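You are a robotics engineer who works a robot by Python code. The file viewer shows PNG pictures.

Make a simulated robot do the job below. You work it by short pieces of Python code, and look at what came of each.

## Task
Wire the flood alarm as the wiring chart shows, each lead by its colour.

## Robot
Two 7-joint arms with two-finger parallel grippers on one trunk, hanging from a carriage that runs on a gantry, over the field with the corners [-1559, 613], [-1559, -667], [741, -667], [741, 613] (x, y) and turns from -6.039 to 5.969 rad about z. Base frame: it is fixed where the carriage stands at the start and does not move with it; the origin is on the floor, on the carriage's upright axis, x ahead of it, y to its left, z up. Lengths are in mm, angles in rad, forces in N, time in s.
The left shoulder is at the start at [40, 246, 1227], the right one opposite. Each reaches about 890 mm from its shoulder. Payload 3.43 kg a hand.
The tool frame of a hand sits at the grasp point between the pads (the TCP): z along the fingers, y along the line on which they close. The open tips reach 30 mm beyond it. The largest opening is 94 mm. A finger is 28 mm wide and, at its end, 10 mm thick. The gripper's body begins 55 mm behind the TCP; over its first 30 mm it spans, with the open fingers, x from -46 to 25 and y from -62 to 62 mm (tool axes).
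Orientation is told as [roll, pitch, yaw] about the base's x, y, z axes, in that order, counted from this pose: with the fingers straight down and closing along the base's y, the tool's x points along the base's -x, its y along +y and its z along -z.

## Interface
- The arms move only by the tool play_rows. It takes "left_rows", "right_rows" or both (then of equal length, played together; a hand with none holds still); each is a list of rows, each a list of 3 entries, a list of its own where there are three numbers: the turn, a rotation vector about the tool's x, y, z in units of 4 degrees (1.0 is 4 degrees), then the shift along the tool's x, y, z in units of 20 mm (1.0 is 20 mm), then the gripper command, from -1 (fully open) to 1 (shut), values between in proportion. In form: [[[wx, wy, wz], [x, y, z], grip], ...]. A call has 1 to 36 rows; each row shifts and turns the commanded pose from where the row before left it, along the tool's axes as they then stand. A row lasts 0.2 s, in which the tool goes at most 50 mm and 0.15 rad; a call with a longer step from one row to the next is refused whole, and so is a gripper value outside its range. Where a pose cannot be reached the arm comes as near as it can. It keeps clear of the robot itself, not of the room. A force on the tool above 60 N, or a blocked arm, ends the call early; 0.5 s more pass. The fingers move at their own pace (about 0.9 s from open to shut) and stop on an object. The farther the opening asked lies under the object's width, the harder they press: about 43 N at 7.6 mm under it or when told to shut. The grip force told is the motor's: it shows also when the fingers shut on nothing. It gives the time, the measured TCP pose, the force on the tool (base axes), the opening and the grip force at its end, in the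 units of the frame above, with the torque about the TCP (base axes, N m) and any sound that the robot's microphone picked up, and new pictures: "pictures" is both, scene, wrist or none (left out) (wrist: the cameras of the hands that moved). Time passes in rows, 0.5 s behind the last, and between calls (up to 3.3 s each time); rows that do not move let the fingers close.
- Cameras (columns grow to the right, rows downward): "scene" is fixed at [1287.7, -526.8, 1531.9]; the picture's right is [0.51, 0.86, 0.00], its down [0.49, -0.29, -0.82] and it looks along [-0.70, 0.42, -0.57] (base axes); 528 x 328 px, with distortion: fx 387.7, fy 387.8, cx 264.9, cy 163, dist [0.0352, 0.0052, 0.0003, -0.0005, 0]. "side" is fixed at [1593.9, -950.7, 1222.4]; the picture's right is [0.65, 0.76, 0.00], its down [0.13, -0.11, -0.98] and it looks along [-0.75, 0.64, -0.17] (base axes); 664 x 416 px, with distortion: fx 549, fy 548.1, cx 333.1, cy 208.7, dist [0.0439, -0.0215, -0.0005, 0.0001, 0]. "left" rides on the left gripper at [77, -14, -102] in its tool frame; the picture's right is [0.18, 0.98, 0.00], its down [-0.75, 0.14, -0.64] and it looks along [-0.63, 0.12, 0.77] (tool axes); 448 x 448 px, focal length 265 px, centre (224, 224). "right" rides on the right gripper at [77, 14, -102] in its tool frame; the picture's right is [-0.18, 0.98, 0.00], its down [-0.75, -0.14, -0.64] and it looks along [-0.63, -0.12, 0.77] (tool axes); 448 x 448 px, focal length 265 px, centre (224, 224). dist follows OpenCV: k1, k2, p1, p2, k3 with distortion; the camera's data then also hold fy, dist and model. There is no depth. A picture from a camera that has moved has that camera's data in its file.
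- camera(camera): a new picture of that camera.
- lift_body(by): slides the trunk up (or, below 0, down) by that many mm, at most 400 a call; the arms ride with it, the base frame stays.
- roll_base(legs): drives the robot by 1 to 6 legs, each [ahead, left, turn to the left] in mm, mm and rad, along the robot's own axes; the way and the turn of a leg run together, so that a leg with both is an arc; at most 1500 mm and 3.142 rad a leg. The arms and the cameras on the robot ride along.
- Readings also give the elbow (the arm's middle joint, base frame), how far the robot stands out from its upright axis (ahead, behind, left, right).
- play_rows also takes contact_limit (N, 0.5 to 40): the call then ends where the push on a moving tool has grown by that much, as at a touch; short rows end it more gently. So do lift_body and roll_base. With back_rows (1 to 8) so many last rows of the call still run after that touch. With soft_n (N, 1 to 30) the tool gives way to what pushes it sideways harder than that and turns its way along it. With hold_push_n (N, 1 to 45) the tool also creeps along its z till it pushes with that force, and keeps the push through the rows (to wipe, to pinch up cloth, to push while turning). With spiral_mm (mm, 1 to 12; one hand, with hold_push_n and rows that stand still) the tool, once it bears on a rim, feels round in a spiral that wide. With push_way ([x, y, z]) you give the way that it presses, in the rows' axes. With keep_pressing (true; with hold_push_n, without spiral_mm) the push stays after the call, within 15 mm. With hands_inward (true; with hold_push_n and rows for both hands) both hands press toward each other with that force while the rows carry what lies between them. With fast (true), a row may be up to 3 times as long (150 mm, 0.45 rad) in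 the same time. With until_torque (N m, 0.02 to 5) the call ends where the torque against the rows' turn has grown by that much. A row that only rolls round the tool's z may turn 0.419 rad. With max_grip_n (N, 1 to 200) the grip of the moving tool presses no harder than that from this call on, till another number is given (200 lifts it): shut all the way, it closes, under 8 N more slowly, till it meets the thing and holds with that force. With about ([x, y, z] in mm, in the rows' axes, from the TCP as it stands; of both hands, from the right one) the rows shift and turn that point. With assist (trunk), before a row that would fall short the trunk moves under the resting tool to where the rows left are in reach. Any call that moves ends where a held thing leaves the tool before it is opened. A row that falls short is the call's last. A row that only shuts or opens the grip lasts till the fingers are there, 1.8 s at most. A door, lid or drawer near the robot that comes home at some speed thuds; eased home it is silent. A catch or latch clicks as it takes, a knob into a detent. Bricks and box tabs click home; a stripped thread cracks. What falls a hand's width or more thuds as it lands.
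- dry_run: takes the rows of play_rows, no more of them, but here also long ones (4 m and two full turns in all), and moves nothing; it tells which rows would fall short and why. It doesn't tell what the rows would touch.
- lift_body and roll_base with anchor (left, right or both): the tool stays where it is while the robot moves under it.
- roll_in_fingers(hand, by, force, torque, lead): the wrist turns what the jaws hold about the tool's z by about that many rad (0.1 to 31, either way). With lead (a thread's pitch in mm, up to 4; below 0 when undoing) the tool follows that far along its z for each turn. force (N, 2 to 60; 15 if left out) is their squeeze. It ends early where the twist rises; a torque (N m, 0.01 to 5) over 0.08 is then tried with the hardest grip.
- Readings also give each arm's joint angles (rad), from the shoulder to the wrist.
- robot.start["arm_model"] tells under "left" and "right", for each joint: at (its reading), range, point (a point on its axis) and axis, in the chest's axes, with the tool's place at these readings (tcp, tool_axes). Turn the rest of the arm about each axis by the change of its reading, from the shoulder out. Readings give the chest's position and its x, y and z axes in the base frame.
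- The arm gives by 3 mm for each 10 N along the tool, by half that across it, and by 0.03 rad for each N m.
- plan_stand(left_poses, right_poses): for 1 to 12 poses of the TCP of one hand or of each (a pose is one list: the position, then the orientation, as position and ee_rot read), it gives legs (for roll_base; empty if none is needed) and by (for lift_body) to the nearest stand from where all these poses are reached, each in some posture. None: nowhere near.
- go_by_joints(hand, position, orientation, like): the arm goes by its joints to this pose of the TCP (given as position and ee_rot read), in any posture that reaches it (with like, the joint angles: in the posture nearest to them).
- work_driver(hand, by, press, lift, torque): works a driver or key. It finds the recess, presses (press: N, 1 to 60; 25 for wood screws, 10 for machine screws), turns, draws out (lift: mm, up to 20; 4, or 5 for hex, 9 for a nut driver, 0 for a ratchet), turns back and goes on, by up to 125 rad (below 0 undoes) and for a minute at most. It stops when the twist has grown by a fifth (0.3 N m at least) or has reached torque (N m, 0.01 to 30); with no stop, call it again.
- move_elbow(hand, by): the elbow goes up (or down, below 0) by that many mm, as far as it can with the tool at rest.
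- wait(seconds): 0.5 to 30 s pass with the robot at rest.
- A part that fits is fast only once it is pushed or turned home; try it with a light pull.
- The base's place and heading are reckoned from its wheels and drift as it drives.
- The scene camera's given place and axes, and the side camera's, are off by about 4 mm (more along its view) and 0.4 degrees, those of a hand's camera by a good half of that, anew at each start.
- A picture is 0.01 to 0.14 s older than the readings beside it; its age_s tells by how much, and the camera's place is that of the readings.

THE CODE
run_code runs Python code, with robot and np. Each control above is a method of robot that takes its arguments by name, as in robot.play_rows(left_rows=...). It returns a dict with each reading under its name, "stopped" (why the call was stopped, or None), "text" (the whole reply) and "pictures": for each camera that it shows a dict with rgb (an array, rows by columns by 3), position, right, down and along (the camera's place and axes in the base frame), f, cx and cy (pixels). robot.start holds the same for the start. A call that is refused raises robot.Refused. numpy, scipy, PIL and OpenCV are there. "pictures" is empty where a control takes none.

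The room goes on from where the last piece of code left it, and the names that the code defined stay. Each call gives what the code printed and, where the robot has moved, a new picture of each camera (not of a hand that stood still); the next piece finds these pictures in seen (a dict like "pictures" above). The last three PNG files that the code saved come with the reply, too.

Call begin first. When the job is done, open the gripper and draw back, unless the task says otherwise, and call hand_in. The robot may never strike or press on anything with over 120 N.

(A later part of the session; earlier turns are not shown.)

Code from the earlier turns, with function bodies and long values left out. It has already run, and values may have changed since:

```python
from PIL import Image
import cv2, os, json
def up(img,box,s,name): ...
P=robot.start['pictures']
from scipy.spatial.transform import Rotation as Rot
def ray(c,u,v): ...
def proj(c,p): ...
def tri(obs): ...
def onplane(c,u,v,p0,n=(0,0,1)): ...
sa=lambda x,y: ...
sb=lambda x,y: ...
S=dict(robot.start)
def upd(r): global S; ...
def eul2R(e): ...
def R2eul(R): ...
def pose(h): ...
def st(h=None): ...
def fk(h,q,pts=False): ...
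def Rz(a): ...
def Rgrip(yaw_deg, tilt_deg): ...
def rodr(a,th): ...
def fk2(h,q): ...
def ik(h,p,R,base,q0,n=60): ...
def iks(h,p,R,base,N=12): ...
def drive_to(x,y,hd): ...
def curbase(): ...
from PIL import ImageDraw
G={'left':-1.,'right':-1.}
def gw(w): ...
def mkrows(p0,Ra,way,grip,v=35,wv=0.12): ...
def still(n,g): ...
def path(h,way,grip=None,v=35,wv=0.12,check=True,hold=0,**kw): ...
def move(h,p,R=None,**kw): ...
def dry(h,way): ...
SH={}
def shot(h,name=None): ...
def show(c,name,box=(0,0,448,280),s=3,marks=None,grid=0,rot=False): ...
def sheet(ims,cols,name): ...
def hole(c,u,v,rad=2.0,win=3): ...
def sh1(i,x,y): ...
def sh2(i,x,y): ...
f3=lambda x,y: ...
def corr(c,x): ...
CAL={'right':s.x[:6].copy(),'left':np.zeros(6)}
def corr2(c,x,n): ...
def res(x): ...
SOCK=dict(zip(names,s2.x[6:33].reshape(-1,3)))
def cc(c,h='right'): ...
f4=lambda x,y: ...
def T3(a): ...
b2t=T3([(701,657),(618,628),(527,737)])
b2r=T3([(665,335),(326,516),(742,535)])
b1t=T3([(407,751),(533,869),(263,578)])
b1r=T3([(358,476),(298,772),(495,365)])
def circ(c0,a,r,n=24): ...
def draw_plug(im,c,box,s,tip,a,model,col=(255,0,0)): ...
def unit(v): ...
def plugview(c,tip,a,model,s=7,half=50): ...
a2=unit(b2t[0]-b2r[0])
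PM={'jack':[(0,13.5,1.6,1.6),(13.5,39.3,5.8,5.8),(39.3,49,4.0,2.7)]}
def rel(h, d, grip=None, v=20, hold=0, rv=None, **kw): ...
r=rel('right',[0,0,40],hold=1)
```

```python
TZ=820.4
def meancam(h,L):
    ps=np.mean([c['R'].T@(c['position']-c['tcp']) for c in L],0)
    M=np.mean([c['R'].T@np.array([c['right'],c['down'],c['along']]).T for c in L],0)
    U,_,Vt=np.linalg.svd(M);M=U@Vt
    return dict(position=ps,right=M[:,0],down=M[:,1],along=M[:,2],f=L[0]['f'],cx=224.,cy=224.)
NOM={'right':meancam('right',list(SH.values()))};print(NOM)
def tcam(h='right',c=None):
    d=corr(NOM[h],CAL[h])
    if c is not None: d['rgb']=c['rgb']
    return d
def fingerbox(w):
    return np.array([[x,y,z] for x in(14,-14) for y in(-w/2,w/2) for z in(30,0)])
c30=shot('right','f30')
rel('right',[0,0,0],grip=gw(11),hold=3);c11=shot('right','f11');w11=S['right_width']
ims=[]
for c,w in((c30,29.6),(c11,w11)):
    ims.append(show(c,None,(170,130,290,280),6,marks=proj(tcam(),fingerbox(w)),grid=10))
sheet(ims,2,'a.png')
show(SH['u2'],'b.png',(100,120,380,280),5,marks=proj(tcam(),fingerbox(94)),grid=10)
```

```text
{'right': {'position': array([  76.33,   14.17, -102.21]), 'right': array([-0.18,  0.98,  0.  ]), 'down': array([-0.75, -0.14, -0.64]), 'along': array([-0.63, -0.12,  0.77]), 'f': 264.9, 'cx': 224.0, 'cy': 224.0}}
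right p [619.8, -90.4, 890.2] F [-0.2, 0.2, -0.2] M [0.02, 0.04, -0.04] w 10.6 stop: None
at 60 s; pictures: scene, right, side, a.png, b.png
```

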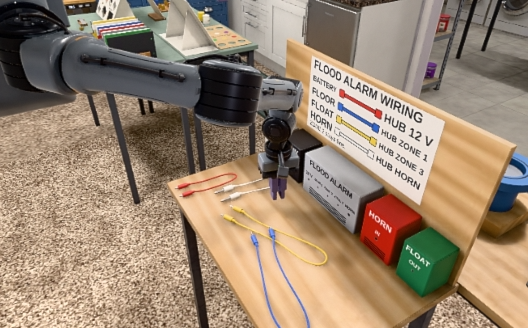

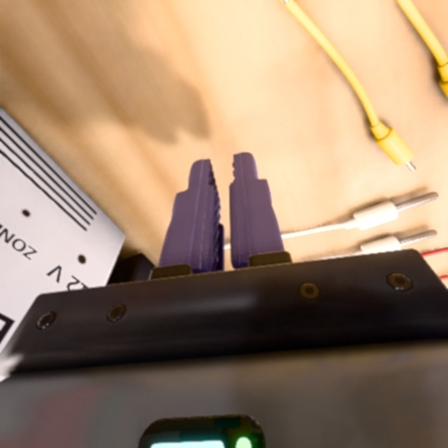

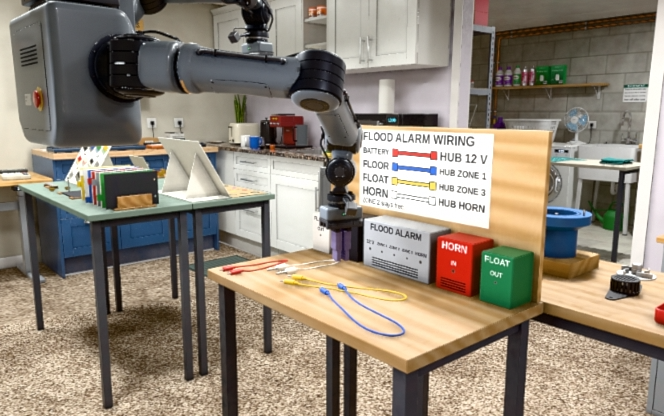

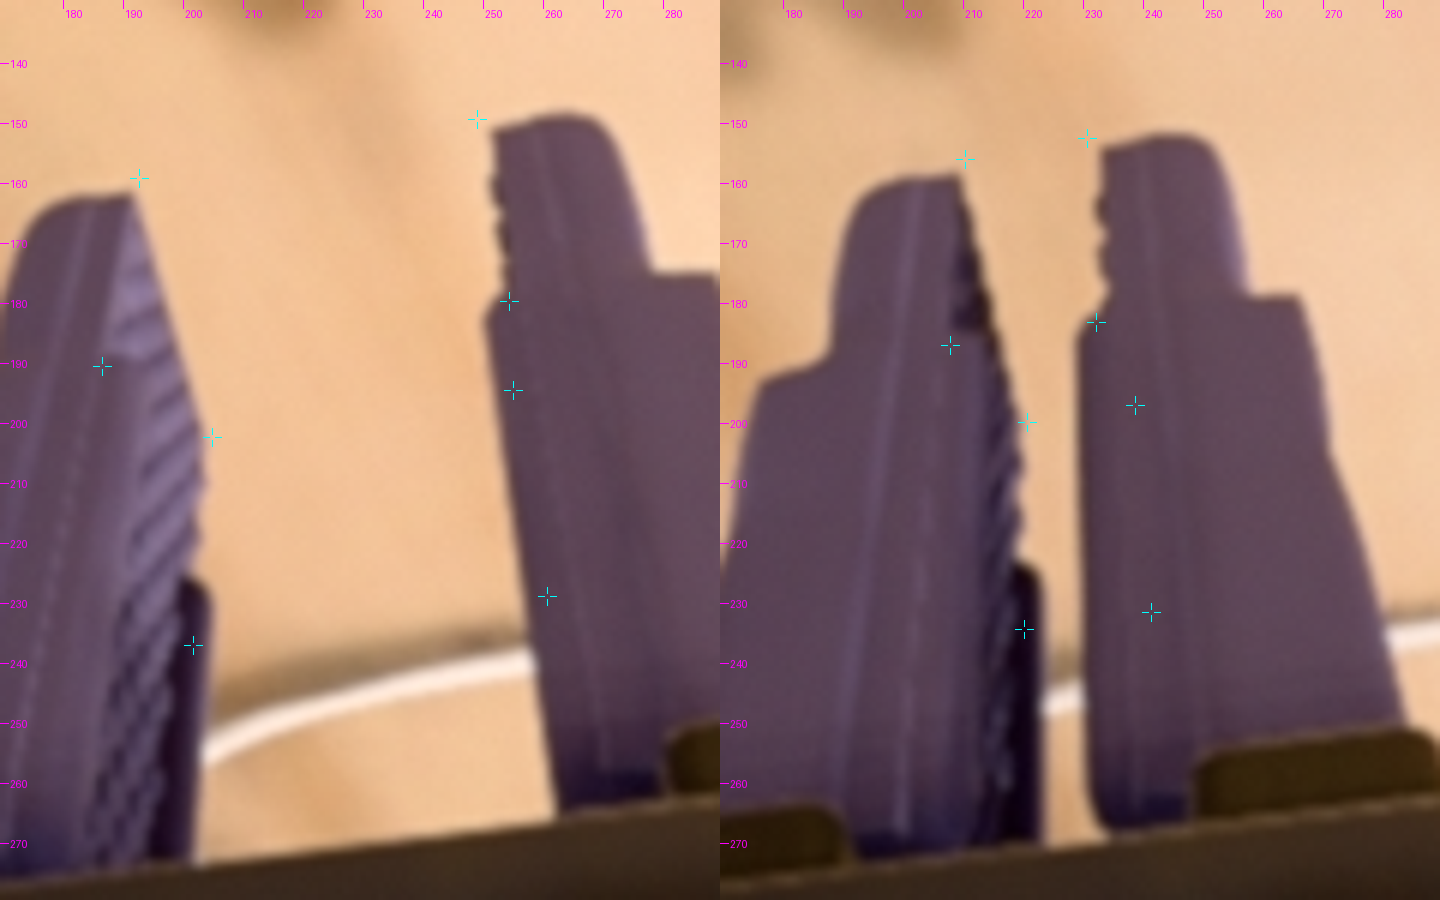

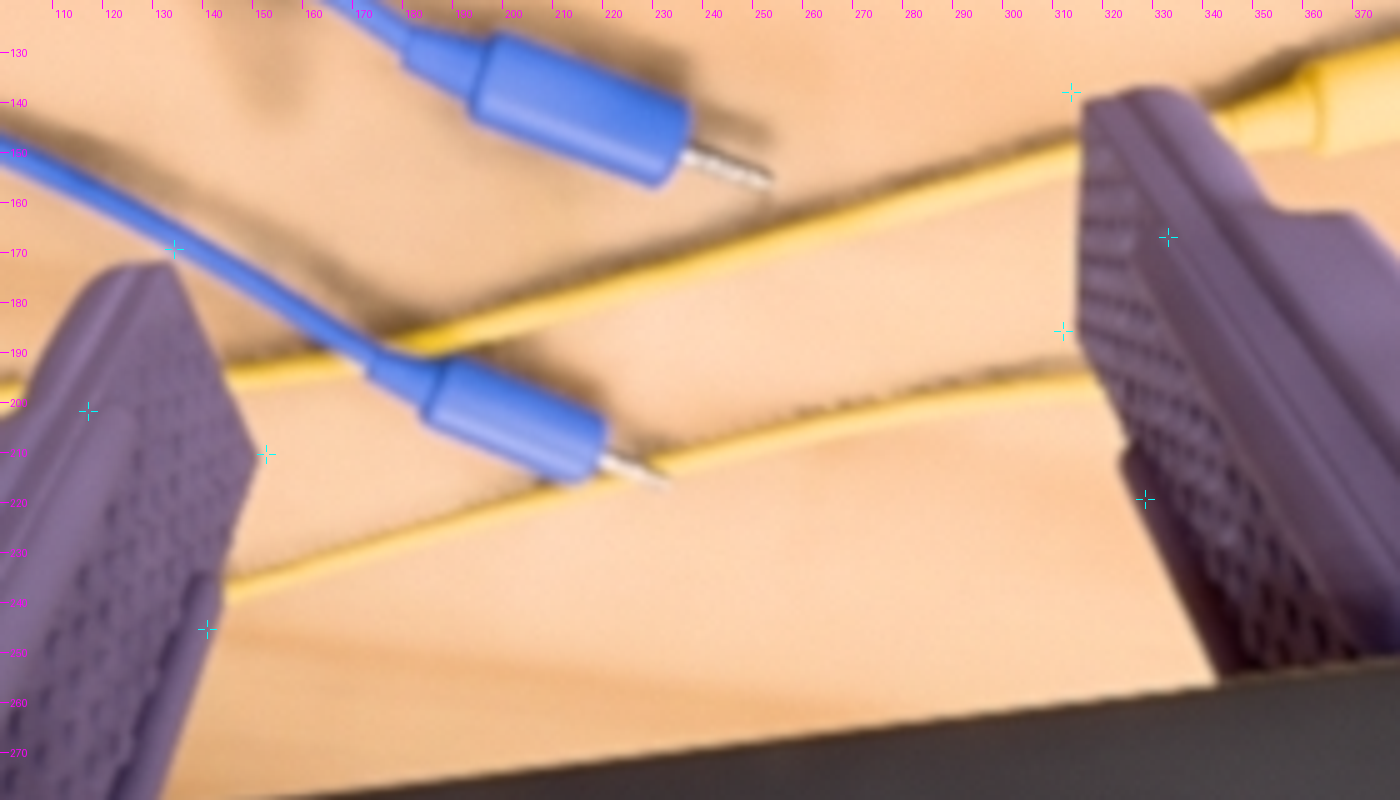

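```python
def topdown(c,x0=350,x1=1050,y0=-340,y1=40,z=824,s=2,grid=50,mask=True):
    xs=np.arange(x0,x1,1/s)+.5/s;ys=np.arange(y1,y0,-1/s)-.5/s;X,Y=np.meshgrid(xs,ys)
    Pn=np.stack([X,Y,np.full_like(X,z)],-1).reshape(-1,3)-c['position']
    zc=Pn@c['along'];x=(Pn@c['right'])/zc;y=(Pn@c['down'])/zc
    if 'dist' in c:
        r2=x*x+y*y;k=1+c['dist'][0]*r2+c['dist'][1]*r2*r2;x=x*k;y=y*k
    u=(x*c['f']+c['cx']);v=(y*c.get('fy',c['f'])+c['cy']);u[zc<1]=-9
    im=Image.fromarray(cv2.remap(c['rgb'],u.reshape(X.shape).astype(np.float32),v.reshape(X.shape).astype(np.float32),cv2.INTER_CUBIC))
    d=ImageDraw.Draw(im)
    for gx in range(int(np.ceil(x0/grid))*grid,int(x1),grid):
        d.text(((gx-x0)*s+2,2),str(gx),fill=(255,0,255))
        for gy in range(int(np.ceil(y0/grid))*grid,int(y1),grid):
            a,b=(gx-x0)*s,(y1-gy)*s;d.line([a-3,b,a+3,b],fill=(0,90,0));d.line([a,b-3,a,b+3],fill=(0,90,0))
    for gy in range(int(np.ceil(y0/grid))*grid,int(y1),grid): d.text((2,(y1-gy)*s-5),str(gy),fill=(255,0,255))
    return im
topdown(cc(SH['s0'])).save('a.png')
topdown(P['scene'],z=829).save('b.png')
```

```text
at 60 s; pictures: a.png, b.png
```

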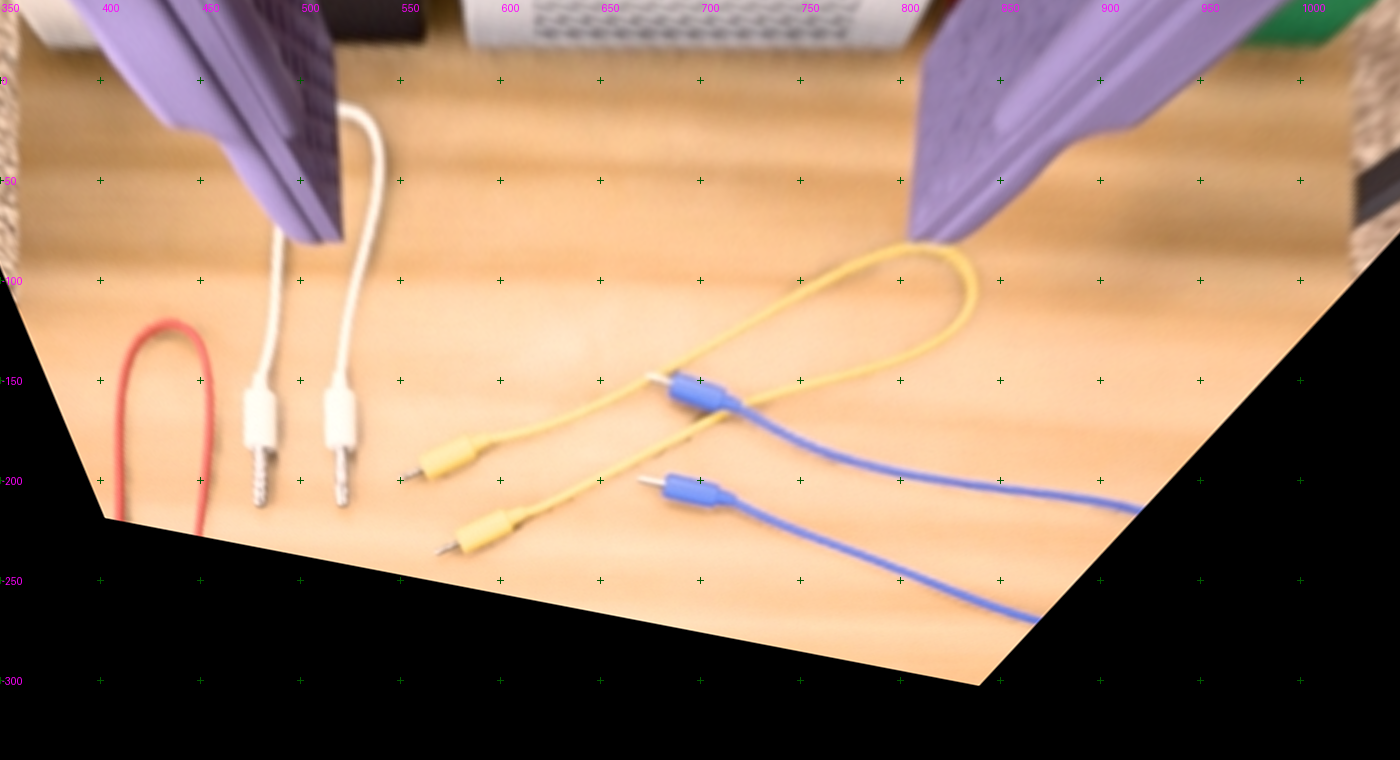

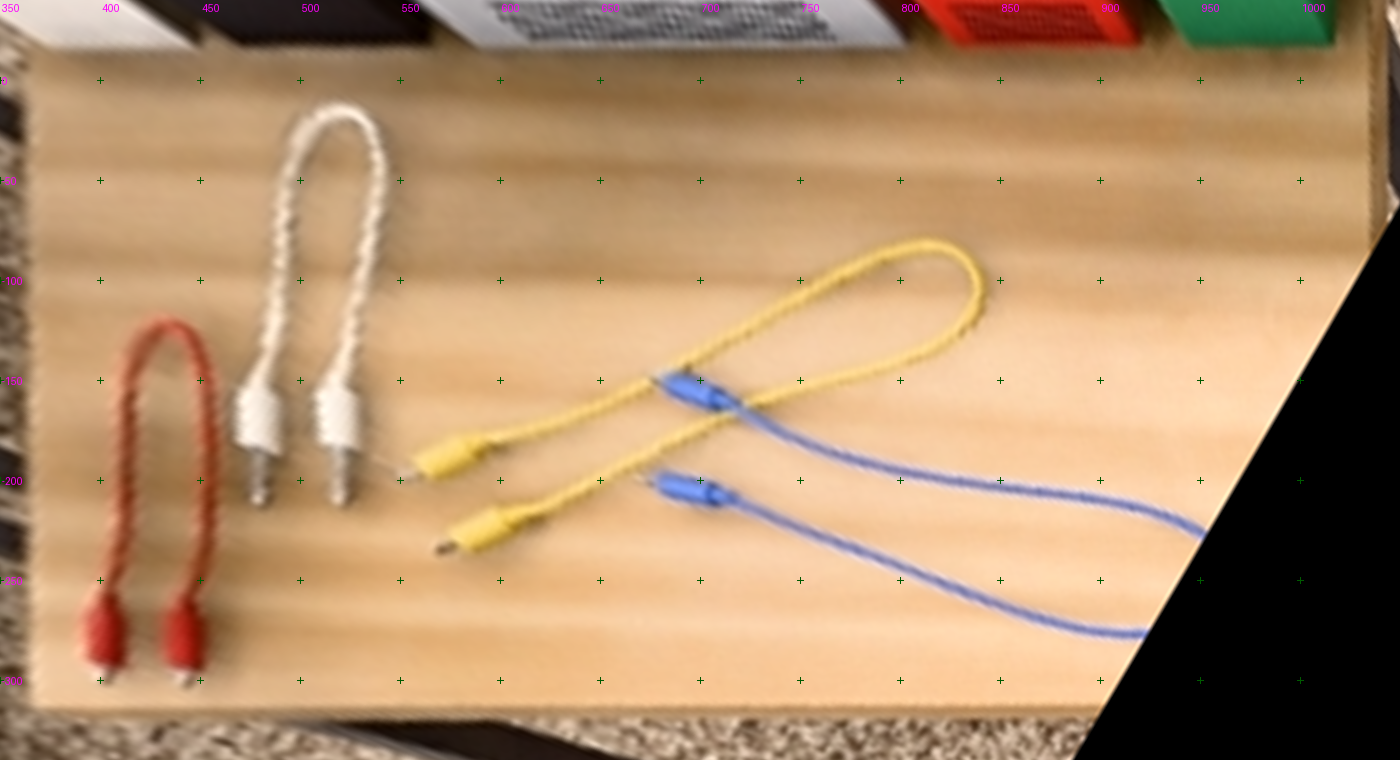

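```python
CMD={h:pose(h) for h in('left','right')}
def blend(h,tp,tR,k=0.4):
    p,R=pose(h);F=np.linalg.norm(S[h+'_contact_force'])
    if np.linalg.norm(p-tp)>5 and F<3: CMD[h]=(p,R);return
    if F>3: CMD[h]=(tp,tR);return
    CMD[h]=(tp+k*(p-tp),Rot.from_rotvec(k*Rot.from_matrix(R@tR.T).as_rotvec()).as_matrix()@tR)
def brief(h): print(h,'p',S[h+'_position'],'rot',S[h+'_ee_rot'],'F',S[h+'_contact_force'],'M',S[h+'_moment'],'w',S[h+'_width'],'g',S[h+'_gripper_force'],'stop:',S['stopped'])
def notes(r):
    keys=('time','left_','right_','trunk','robot x','stands','chest','right joints','left joints')
    t=[l for l in r['text'].split('\n') if not l.startswith(keys)]
    if t: print('  >>',' | '.join(t))
def path(h,way,grip=None,v=35,wv=0.12,hold=1,k=0.4,quiet=False,**kw):
    if grip is not None: G[h]=grip
    p0,Ra=CMD[h];way=[(np.array(p,float),R) for p,R in way]
    rows=mkrows(p0,Ra,way,G[h],v,wv)+still(hold,G[h])
    for i in range(0,len(rows),36):
        r=upd(robot.play_rows(**{h+'_rows':rows[i:i+36]},**kw));notes(r)
        if r['stopped']: break
    if r['stopped'] or 'hold_push_n' in kw or 'soft_n' in kw: CMD[h]=pose(h)
    else:
        e=pose(h)[0]-way[-1][0]
        if np.linalg.norm(e)>3: print('off by',e)
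        blend(h,*way[-1],k=k)
    if not quiet: brief(h)
    return r
def move(h,p,R=None,**kw): return path(h,[(p,CMD[h][1] if R is None else R)],**kw)
def rel(h,d,**kw):
    kw.setdefault('k',0.0 if np.linalg.norm(d)<6 else 0.3);return move(h,CMD[h][0]+np.array(d,float),**kw)
def grip(h,g,**kw):
    G[h]=g;r=upd(robot.play_rows(**{h+'_rows':still(3,g)},**kw));notes(r);brief(h);return r
def wcam(h='right',name=None):
    # picture with the calibrated camera, placed by the mean of the hand reading, camera reading and aim
    c=shot(h);p,R=pose(h);n=NOM[h]
    p2=c['position']-R@n['position'];pe=(p+p2)/2
    if np.linalg.norm(CMD[h][0]-pe)<2 and np.linalg.norm(S[h+'_contact_force'])<2: pe=(2*pe+CMD[h][0])/3
    t=tcam(h);d=dict(t);d['position']=pe+R@t['position']
    for k in('right','down','along'): d[k]=R@t[k]
    d['rgb']=c['rgb'];d['tcp']=pe;d['R']=R
    if name: SH[name]=d
    return d
def dirv(yaw): return np.array([np.cos(np.radians(yaw)),np.sin(np.radians(yaw)),0])
def yawof(a): return np.degrees(np.arctan2(a[1],a[0]))%360
def local(c,cen,z,half=45,s=10,tip=None,a=None,model=None):
    x0,y0=int(cen[0]-half),int(cen[1]-half);x1,y1=x0+2*half,y0+2*half
    im=topdown(c,x0,x1,y0,y1,z,s,10)
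    if tip is not None:
        d=ImageDraw.Draw(im)
        for s0,s1,r0,r1 in model:
            pts=np.vstack([circ(tip-a*s0,a,r0),circ(tip-a*s1,a,r1)]);o=c['position']
            pts=o+(pts-o)*((z-o[2])/(pts[:,2]-o[2]))[:,None]
            q=np.c_[(pts[:,0]-x0)*s,(y1-pts[:,1])*s].astype(np.float32);hl=cv2.convexHull(q)[:,0]
            d.line([tuple(p) for p in hl]+[tuple(hl[0])],fill=(0,0,0))
    return im,(lambda X,Y:np.array([x0+X/s,y1-Y/s,z]))
tip=b1t[0];a=unit(b1t[0]-b1r[0]);yw=yawof(a);print(yw)
g=tip-dirv(yw)*29
move('right',[g[0],g[1],880],Rgrip(yw,0),grip=gw(26))
c=wcam();im,L=local(c,g,827,tip=tip,a=a,model=PM['jack']);im.save('a.png')
```

```text
160.09804979813092
right p [702.6, -159.7, 880.3] rot [-0.001, -0.005, 2.795] F [0.4, -1.1, -0.2] M [0.01, 0.0, 0.0] w 26.4 g 0.0 stop: None
at 61 s; pictures: scene, right, side, a.png
```

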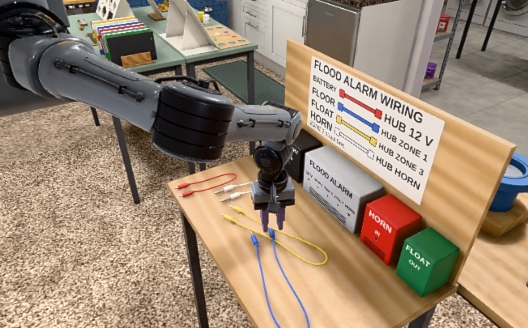

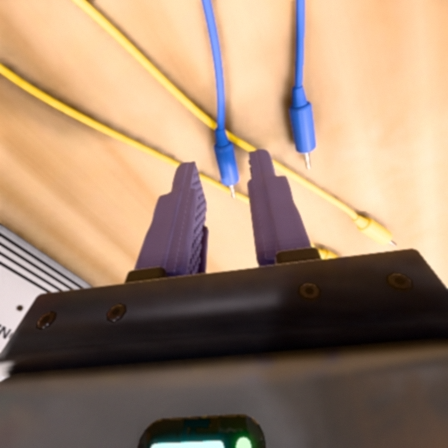

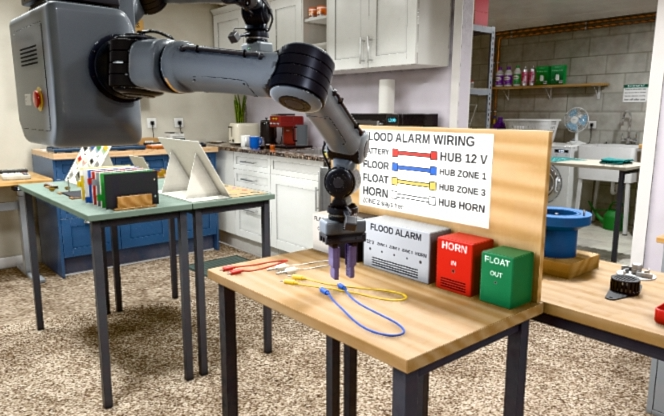

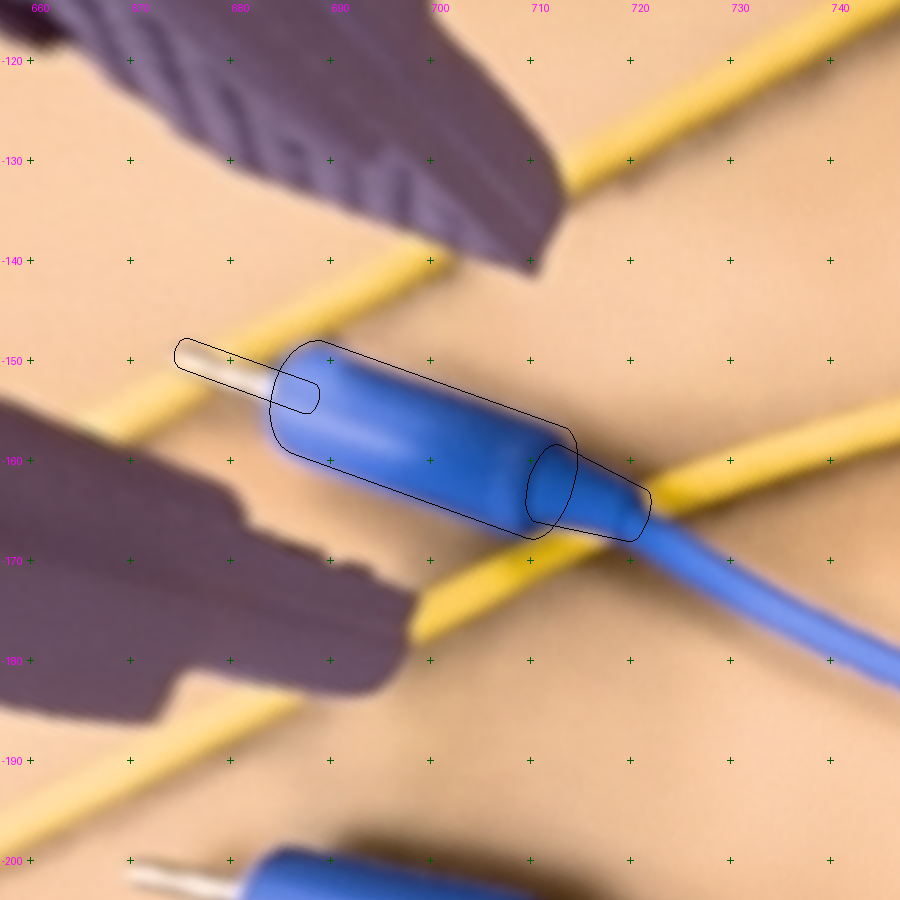

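```python
r=move('right',[g[0],g[1],854.2],v=6,contact_limit=4,hold=2)
r=grip('right',1.0,max_grip_n=25)
c=wcam();show(c,'a.png',(150,90,310,280),5,grid=10)
r=rel('right',[0,0,30],v=8,hold=2)
c=wcam();show(c,'b.png',(150,90,310,280),5,grid=10)
```

```text
right p [701.8, -159.0, 853.6] rot [-0.001, -0.003, 2.795] F [-0.5, -0.5, 1.5] M [-0.02, -0.01, -0.01] w 26.4 g 0.1 stop: None
right p [701.7, -158.8, 853.6] rot [0.001, -0.003, 2.795] F [-0.1, -0.6, -1.2] M [-0.03, -0.01, 0.02] w 10.5 g 22.8 stop: None
right p [702.5, -158.7, 883.7] rot [0.001, -0.003, 2.795] F [-0.8, -0.7, -0.4] M [0.0, -0.01, -0.01] w 10.5 g 22.6 stop: None
at 66 s; pictures: scene, right, side, a.png, b.png
```

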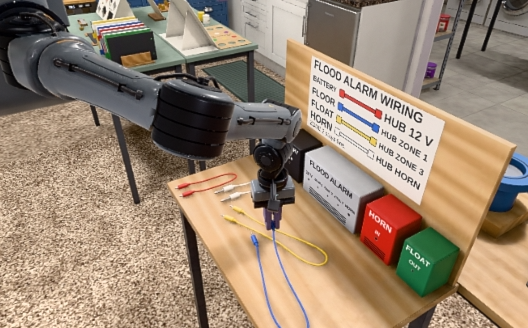

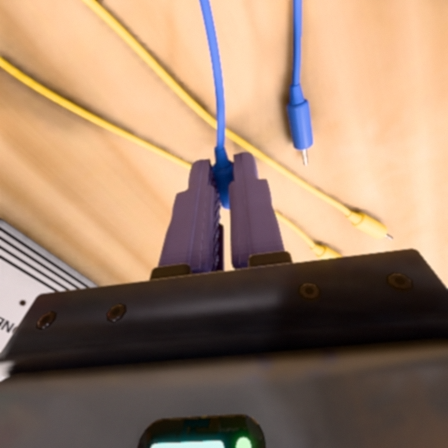

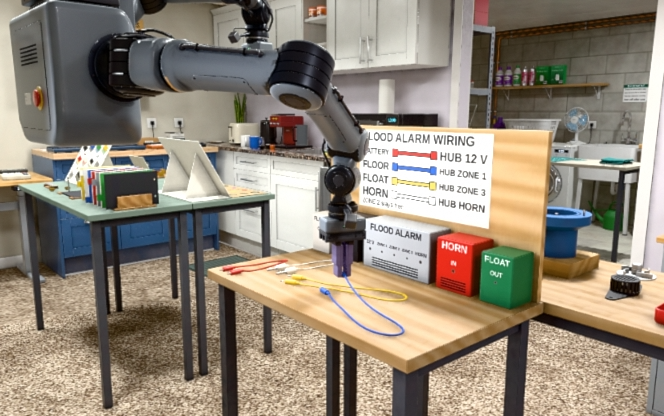

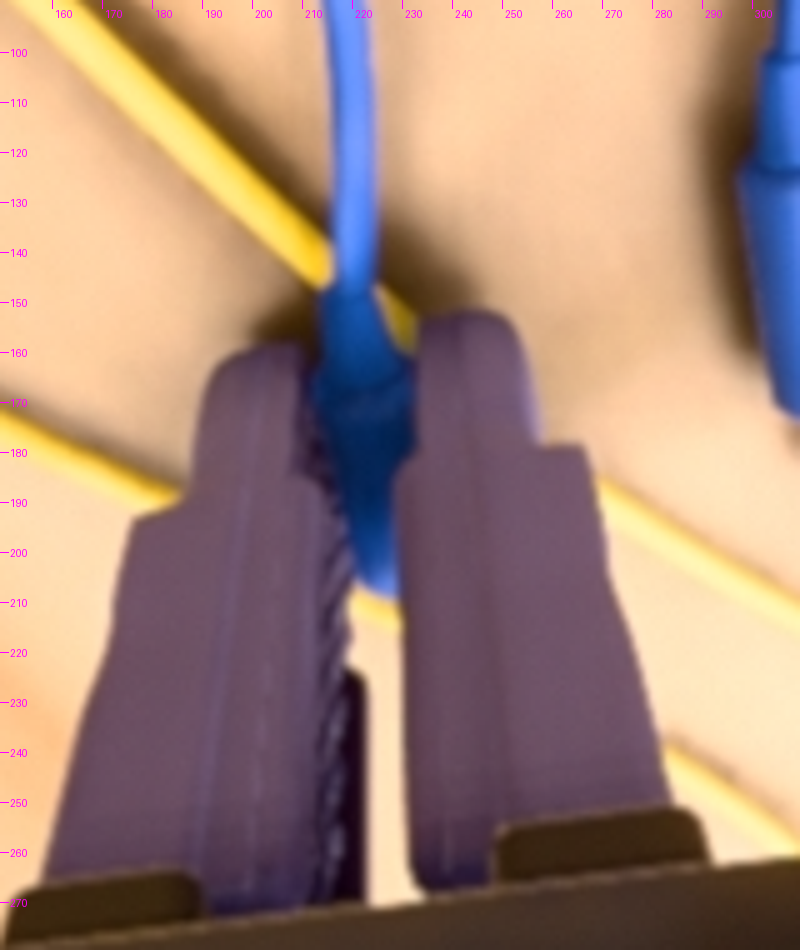

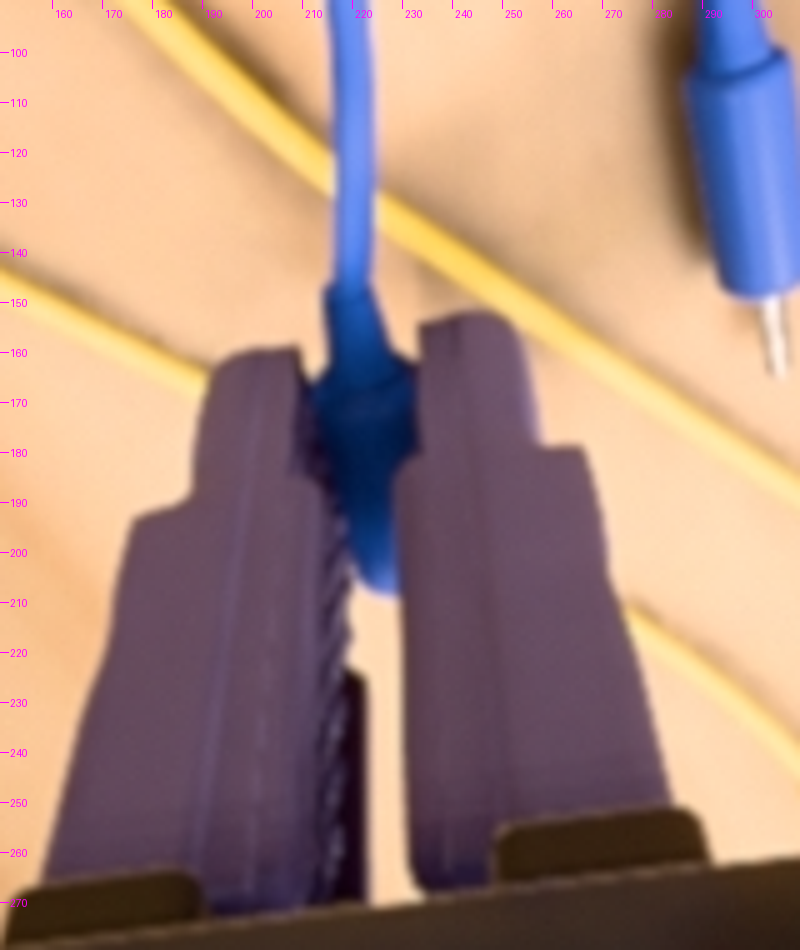

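```python
r=path('right',[([706,-165,895],Rgrip(160,0)),([728,-266,895],Rgrip(175,0))],v=15)
r=move('right',[728,-266,853.3],v=8,contact_limit=4,hold=1)
r=grip('right',gw(26))
r=rel('right',[0,0,70],v=15)
c=wcam();topdown(c,600,950,-330,-130,825,3).save('a.png')
```

```text
right p [728.2, -266.4, 894.5] rot [0.002, -0.003, 3.056] F [0.0, -0.7, -1.2] M [0.01, 0.02, 0.01] w 10.5 g 23.2 stop: None
  >> stopped in row 7 (right hand): the force on the tool changed by as much as was asked; the commanded pose now lies on the row's line, as far along as the tool got
right p [727.6, -265.2, 854.6] rot [0.002, -0.003, 3.055] F [-0.7, 0.7, 0.3] M [0.0, 0.01, 0.0] w 10.5 g 22.8 stop: stopped in row 7 (right hand): the force on the tool changed by as much as was asked; the commanded pose now lies on the row's line, as far along as the tool got
right p [727.6, -265.3, 854.6] rot [0.002, -0.003, 3.055] F [0.4, 0.0, 0.5] M [0.01, 0.04, -0.02] w 25.8 g 0.0 stop: None
right p [726.0, -265.8, 923.1] rot [0.002, -0.003, 3.055] F [0.2, 0.1, 0.4] M [0.02, 0.0, 0.0] w 25.8 g 0.0 stop: None
at 73 s; pictures: scene, right, side, a.png
```

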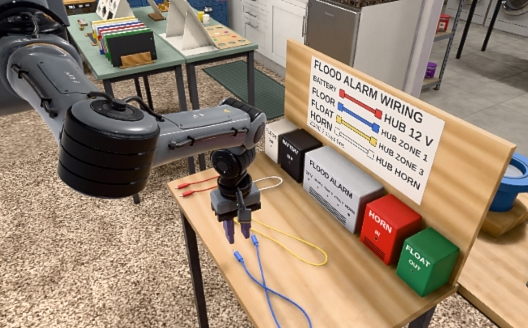

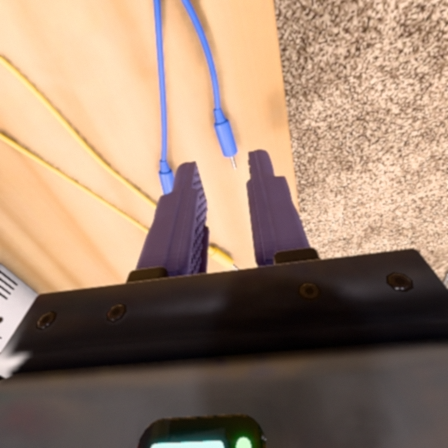

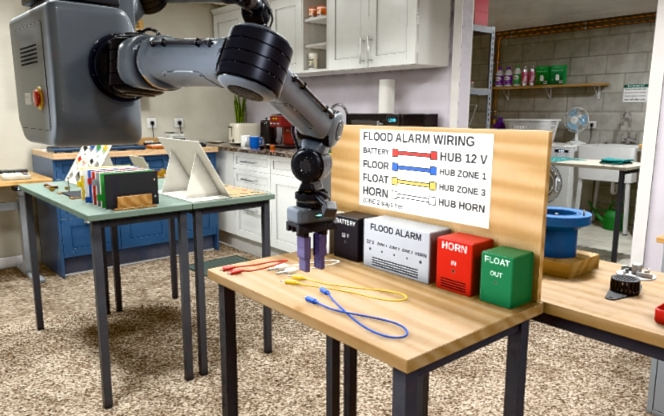

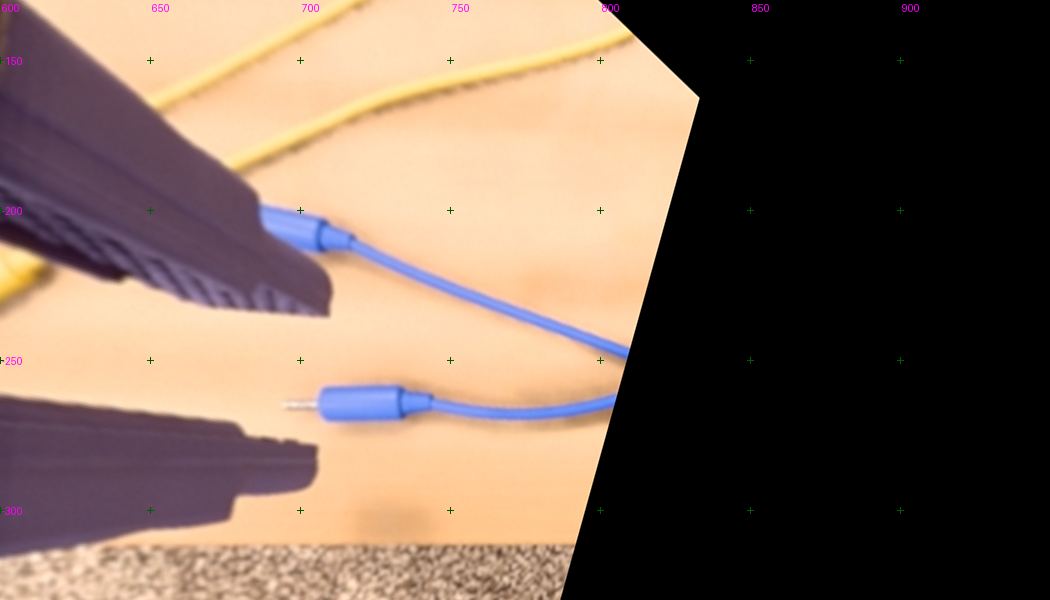

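```python
ql=np.array(S['left_joint angles'])
for p,y,t in [((300,-100,930),10,50),((300,-100,930),20,35),((450,-110,930),20,50),((560,-110,935),20,50),((650,-110,935),20,55)]:
    print(p,y,t,ik('left',p,Rgrip(y,t),curbase(),ql))
    for q,el,mg in iks('left',p,Rgrip(y,t),curbase())[:3]: print('    ',q,el.round(0),round(mg,2))
```

```text
(300, -100, 930) 10 50 (array([ 1.  ,  0.66, -1.43,  1.76, -0.63, -0.05,  0.98]), np.float64(3.0480958313889985e-13), array([-139.15, -285.81, 1150.19]), np.float64(0.7541738713196455))
     [ 0.86  0.64 -1.23  1.75 -0.76 -0.1   0.9 ] [-132. -302. 1120.] 0.71
(300, -100, 930) 20 35 (array([ 1.12,  0.57, -1.48,  1.8 , -0.86, -0.31,  1.32]), np.float64(2.361151792955704e-13), array([-110.33, -254.51, 1173.1 ]), np.float64(0.6099351630139709))
     [ 1.09  0.56 -1.43  1.79 -0.88 -0.32  1.3 ] [-110. -258. 1165.] 0.58
(450, -110, 930) 20 50 (array([ 0.96,  0.29, -1.44,  1.63, -0.56, -0.41,  1.13]), np.float64(1.3923737144427707e-13), array([ -21.98, -253.81, 1112.28]), np.float64(0.6903715935384447))
     [ 0.6   0.17 -0.97  1.6  -0.79 -0.59  0.79] [  12. -324. 1032.] 0.58
(560, -110, 935) 20 50 (array([ 0.97, -0.03, -1.44,  1.33, -0.55, -0.44,  1.12]), np.float64(2.898457019905882e-13), array([  85.48, -247.63, 1113.75]), np.float64(0.372944665162972))
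     [ 0.97 -0.03 -1.43  1.33 -0.55 -0.44  1.11] [  86. -248. 1113.] 0.37
     [ 0.54 -0.17 -0.88  1.31 -0.67 -0.74  0.5 ] [ 127. -342. 1029.] 0.23
(650, -110, 935) 20 55 (array([ 0.94, -0.29, -1.44,  0.99, -0.4 , -0.35,  0.98]), np.float64(2.1268859807002749e-13), array([ 170.83, -271.76, 1116.94]), np.float64(0.11344418266432355))
     [ 0.76 -0.32 -1.18  0.99 -0.45 -0.46  0.67] [ 178. -304. 1083.] 0.08
at 73 s; pictures: none, as the robot has not moved
```

```python
print(tri([(P['scene'],186,64),(P['side'],192,206)]),tri([(P['scene'],257,46),(P['side'],274,195)]),tri([(P['scene'],101,75),(P['side'],88,217)]))
way=[(np.array([230,-110,1100.]),Rgrip(50,25)),(np.array([300,-110,950.]),Rgrip(15,50))]
print(dry('left',way))
r=path('left',way,v=30,wv=0.1);st('left')
c=shot('left','L0');show(c,'a.png',(0,0,448,280),3,marks=proj(c,np.array(list(SOCK.values()))))
```

```text
(array([-511.18,   86.16,  828.16]), array([5.11, 5.11])) (array([-548.73,  519.61,  830.9 ]), array([1.42, 1.42])) (array([-608.03, -298.71,  815.46]), array([4.32, 4.32]))
every row is in reach
left p [300.8, -110.0, 949.6] rot [0.002, -0.876, 0.26] F [-0.5, 0.0, 0.0] M [0.02, -0.01, -0.02] w 94.1 g 0.0 stop: None
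left p [300.8, -110.0, 949.6] rot [0.002, -0.876, 0.26] F [-0.5, 0.0, 0.0] M [0.02, -0.01, -0.02] w 94.1 g 0.0 q [1.562, 0.593, -2.173, 1.902, -0.112, -0.08, 1.384] el [-125.5, -235.4, 1278.3]
t 77.3 stopped None base [292.1, -567.3, 1.572] chest [290.8, -568.7, 1298.2]
at 77 s; pictures: scene, left, side, a.png
```

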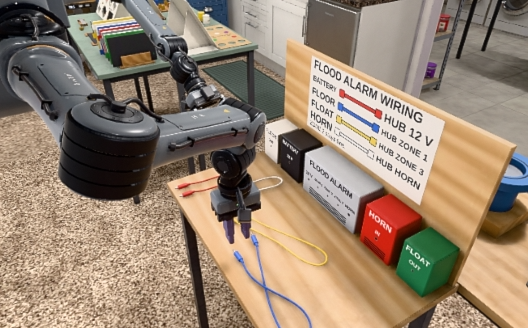

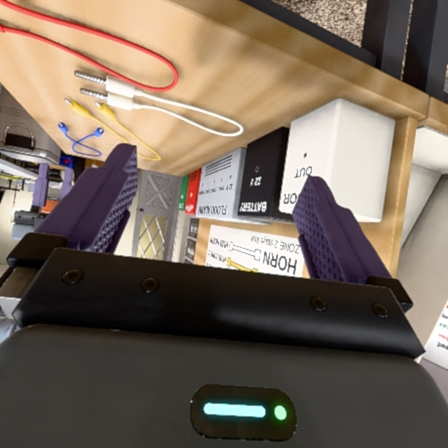

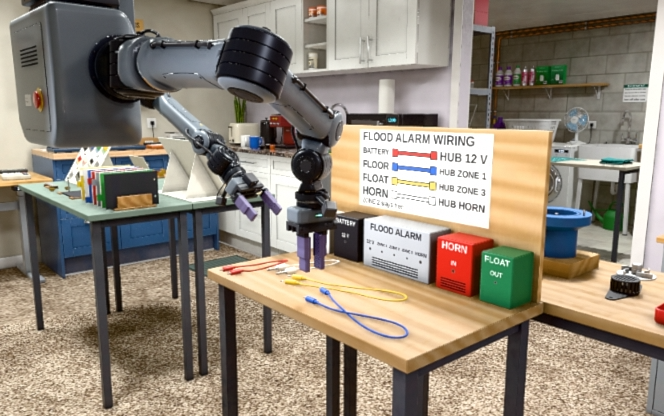

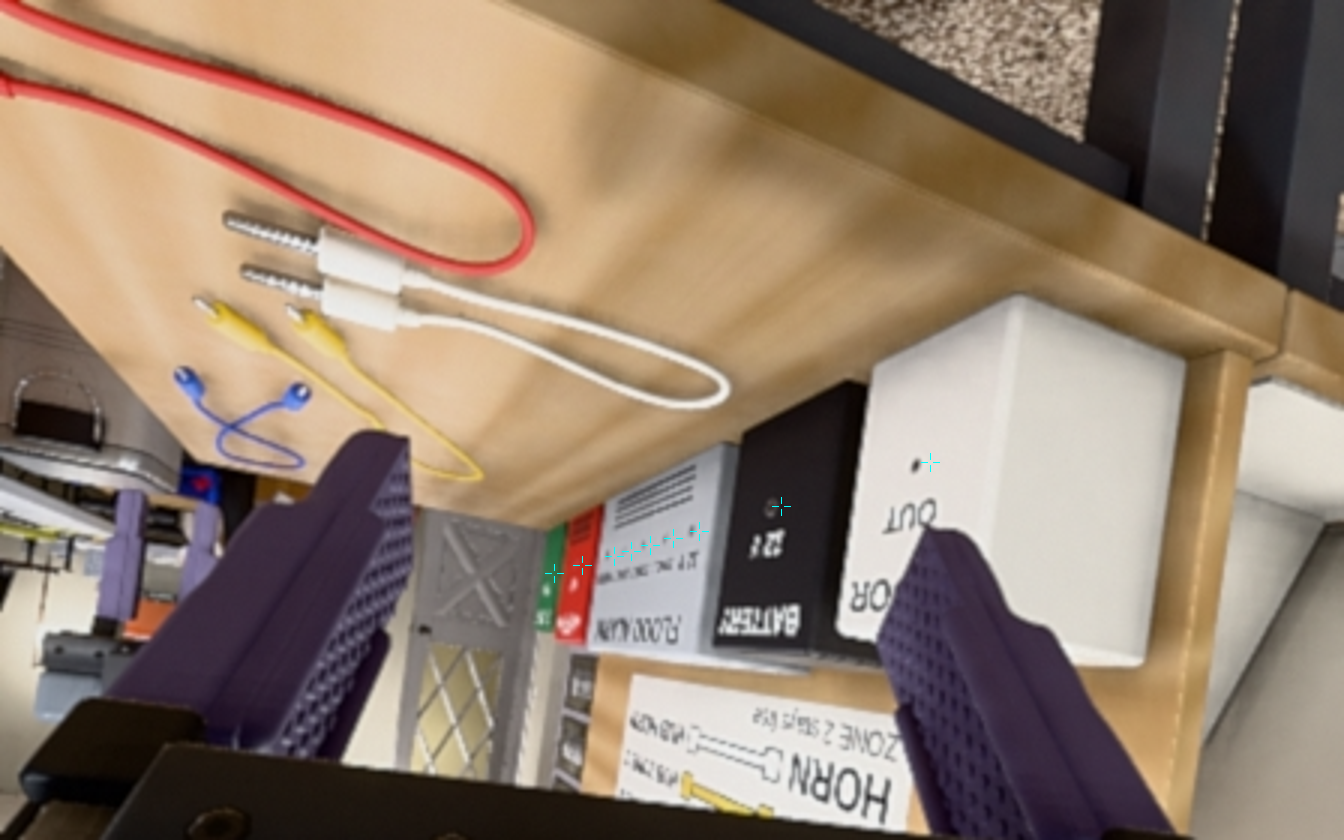

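```python
r=move('right',[640,-150,940],Rgrip(90,10),grip=-1)
r=upd(robot.roll_base(legs=[[0,-190,0]]));notes(r);st()
CMD={h:pose(h) for h in('left','right')}
ims=[]
for n,p,y,t in [('v1',[925,-60,925],90,20),('v2',[800,-60,925],90,20),('v3',[715,-50,915],90,20)]:
    move('right',p,Rgrip(y,t));c=wcam('right',n);ims.append(show(c,None,(0,100,448,280),3,marks=proj(c,np.array(list(SOCK.values())))))
sheet(ims,1,'a.png')
```

```text
right p [641.0, -150.4, 938.8] rot [0.001, -0.174, 1.569] F [0.0, 0.1, 0.7] M [0.0, -0.03, 0.01] w 93.5 g 0.1 stop: None
left p [489.8, -109.4, 950.4] rot [0.0, -0.876, 0.262] F [0.2, -0.2, 0.7] M [0.01, 0.0, -0.02] w 94.1 g 0.0 q [1.555, 0.59, -2.176, 1.895, -0.108, -0.08, 1.381] el [66.6, -233.7, 1283.7]
right p [829.2, -149.6, 938.6] rot [0.001, -0.174, 1.571] F [0.0, -0.2, 0.0] M [0.02, 0.0, -0.02] w 93.5 g 0.0 q [1.47, 1.215, -1.789, 2.044, -1.18, -0.297, 2.354] el [1035.0, -379.9, 1278.4]
t 82.1 stopped None base [479.4, -568.8, 1.574] chest [479.5, -567.2, 1301.9]
right p [924.5, -59.8, 924.9] rot [-0.002, -0.348, 1.574] F [-0.3, -0.3, 0.4] M [0.01, 0.01, 0.03] w 93.5 g 0.1 stop: None
right p [800.0, -57.8, 923.9] rot [-0.002, -0.348, 1.574] F [0.5, 0.6, 0.5] M [-0.01, -0.01, 0.02] w 93.5 g 0.1 stop: None
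right p [714.8, -51.2, 915.4] rot [-0.002, -0.348, 1.574] F [0.1, -0.4, 0.0] M [0.0, -0.05, 0.02] w 93.5 g 0.0 stop: None
at 87 s; pictures: scene, right, left, side, a.png
```

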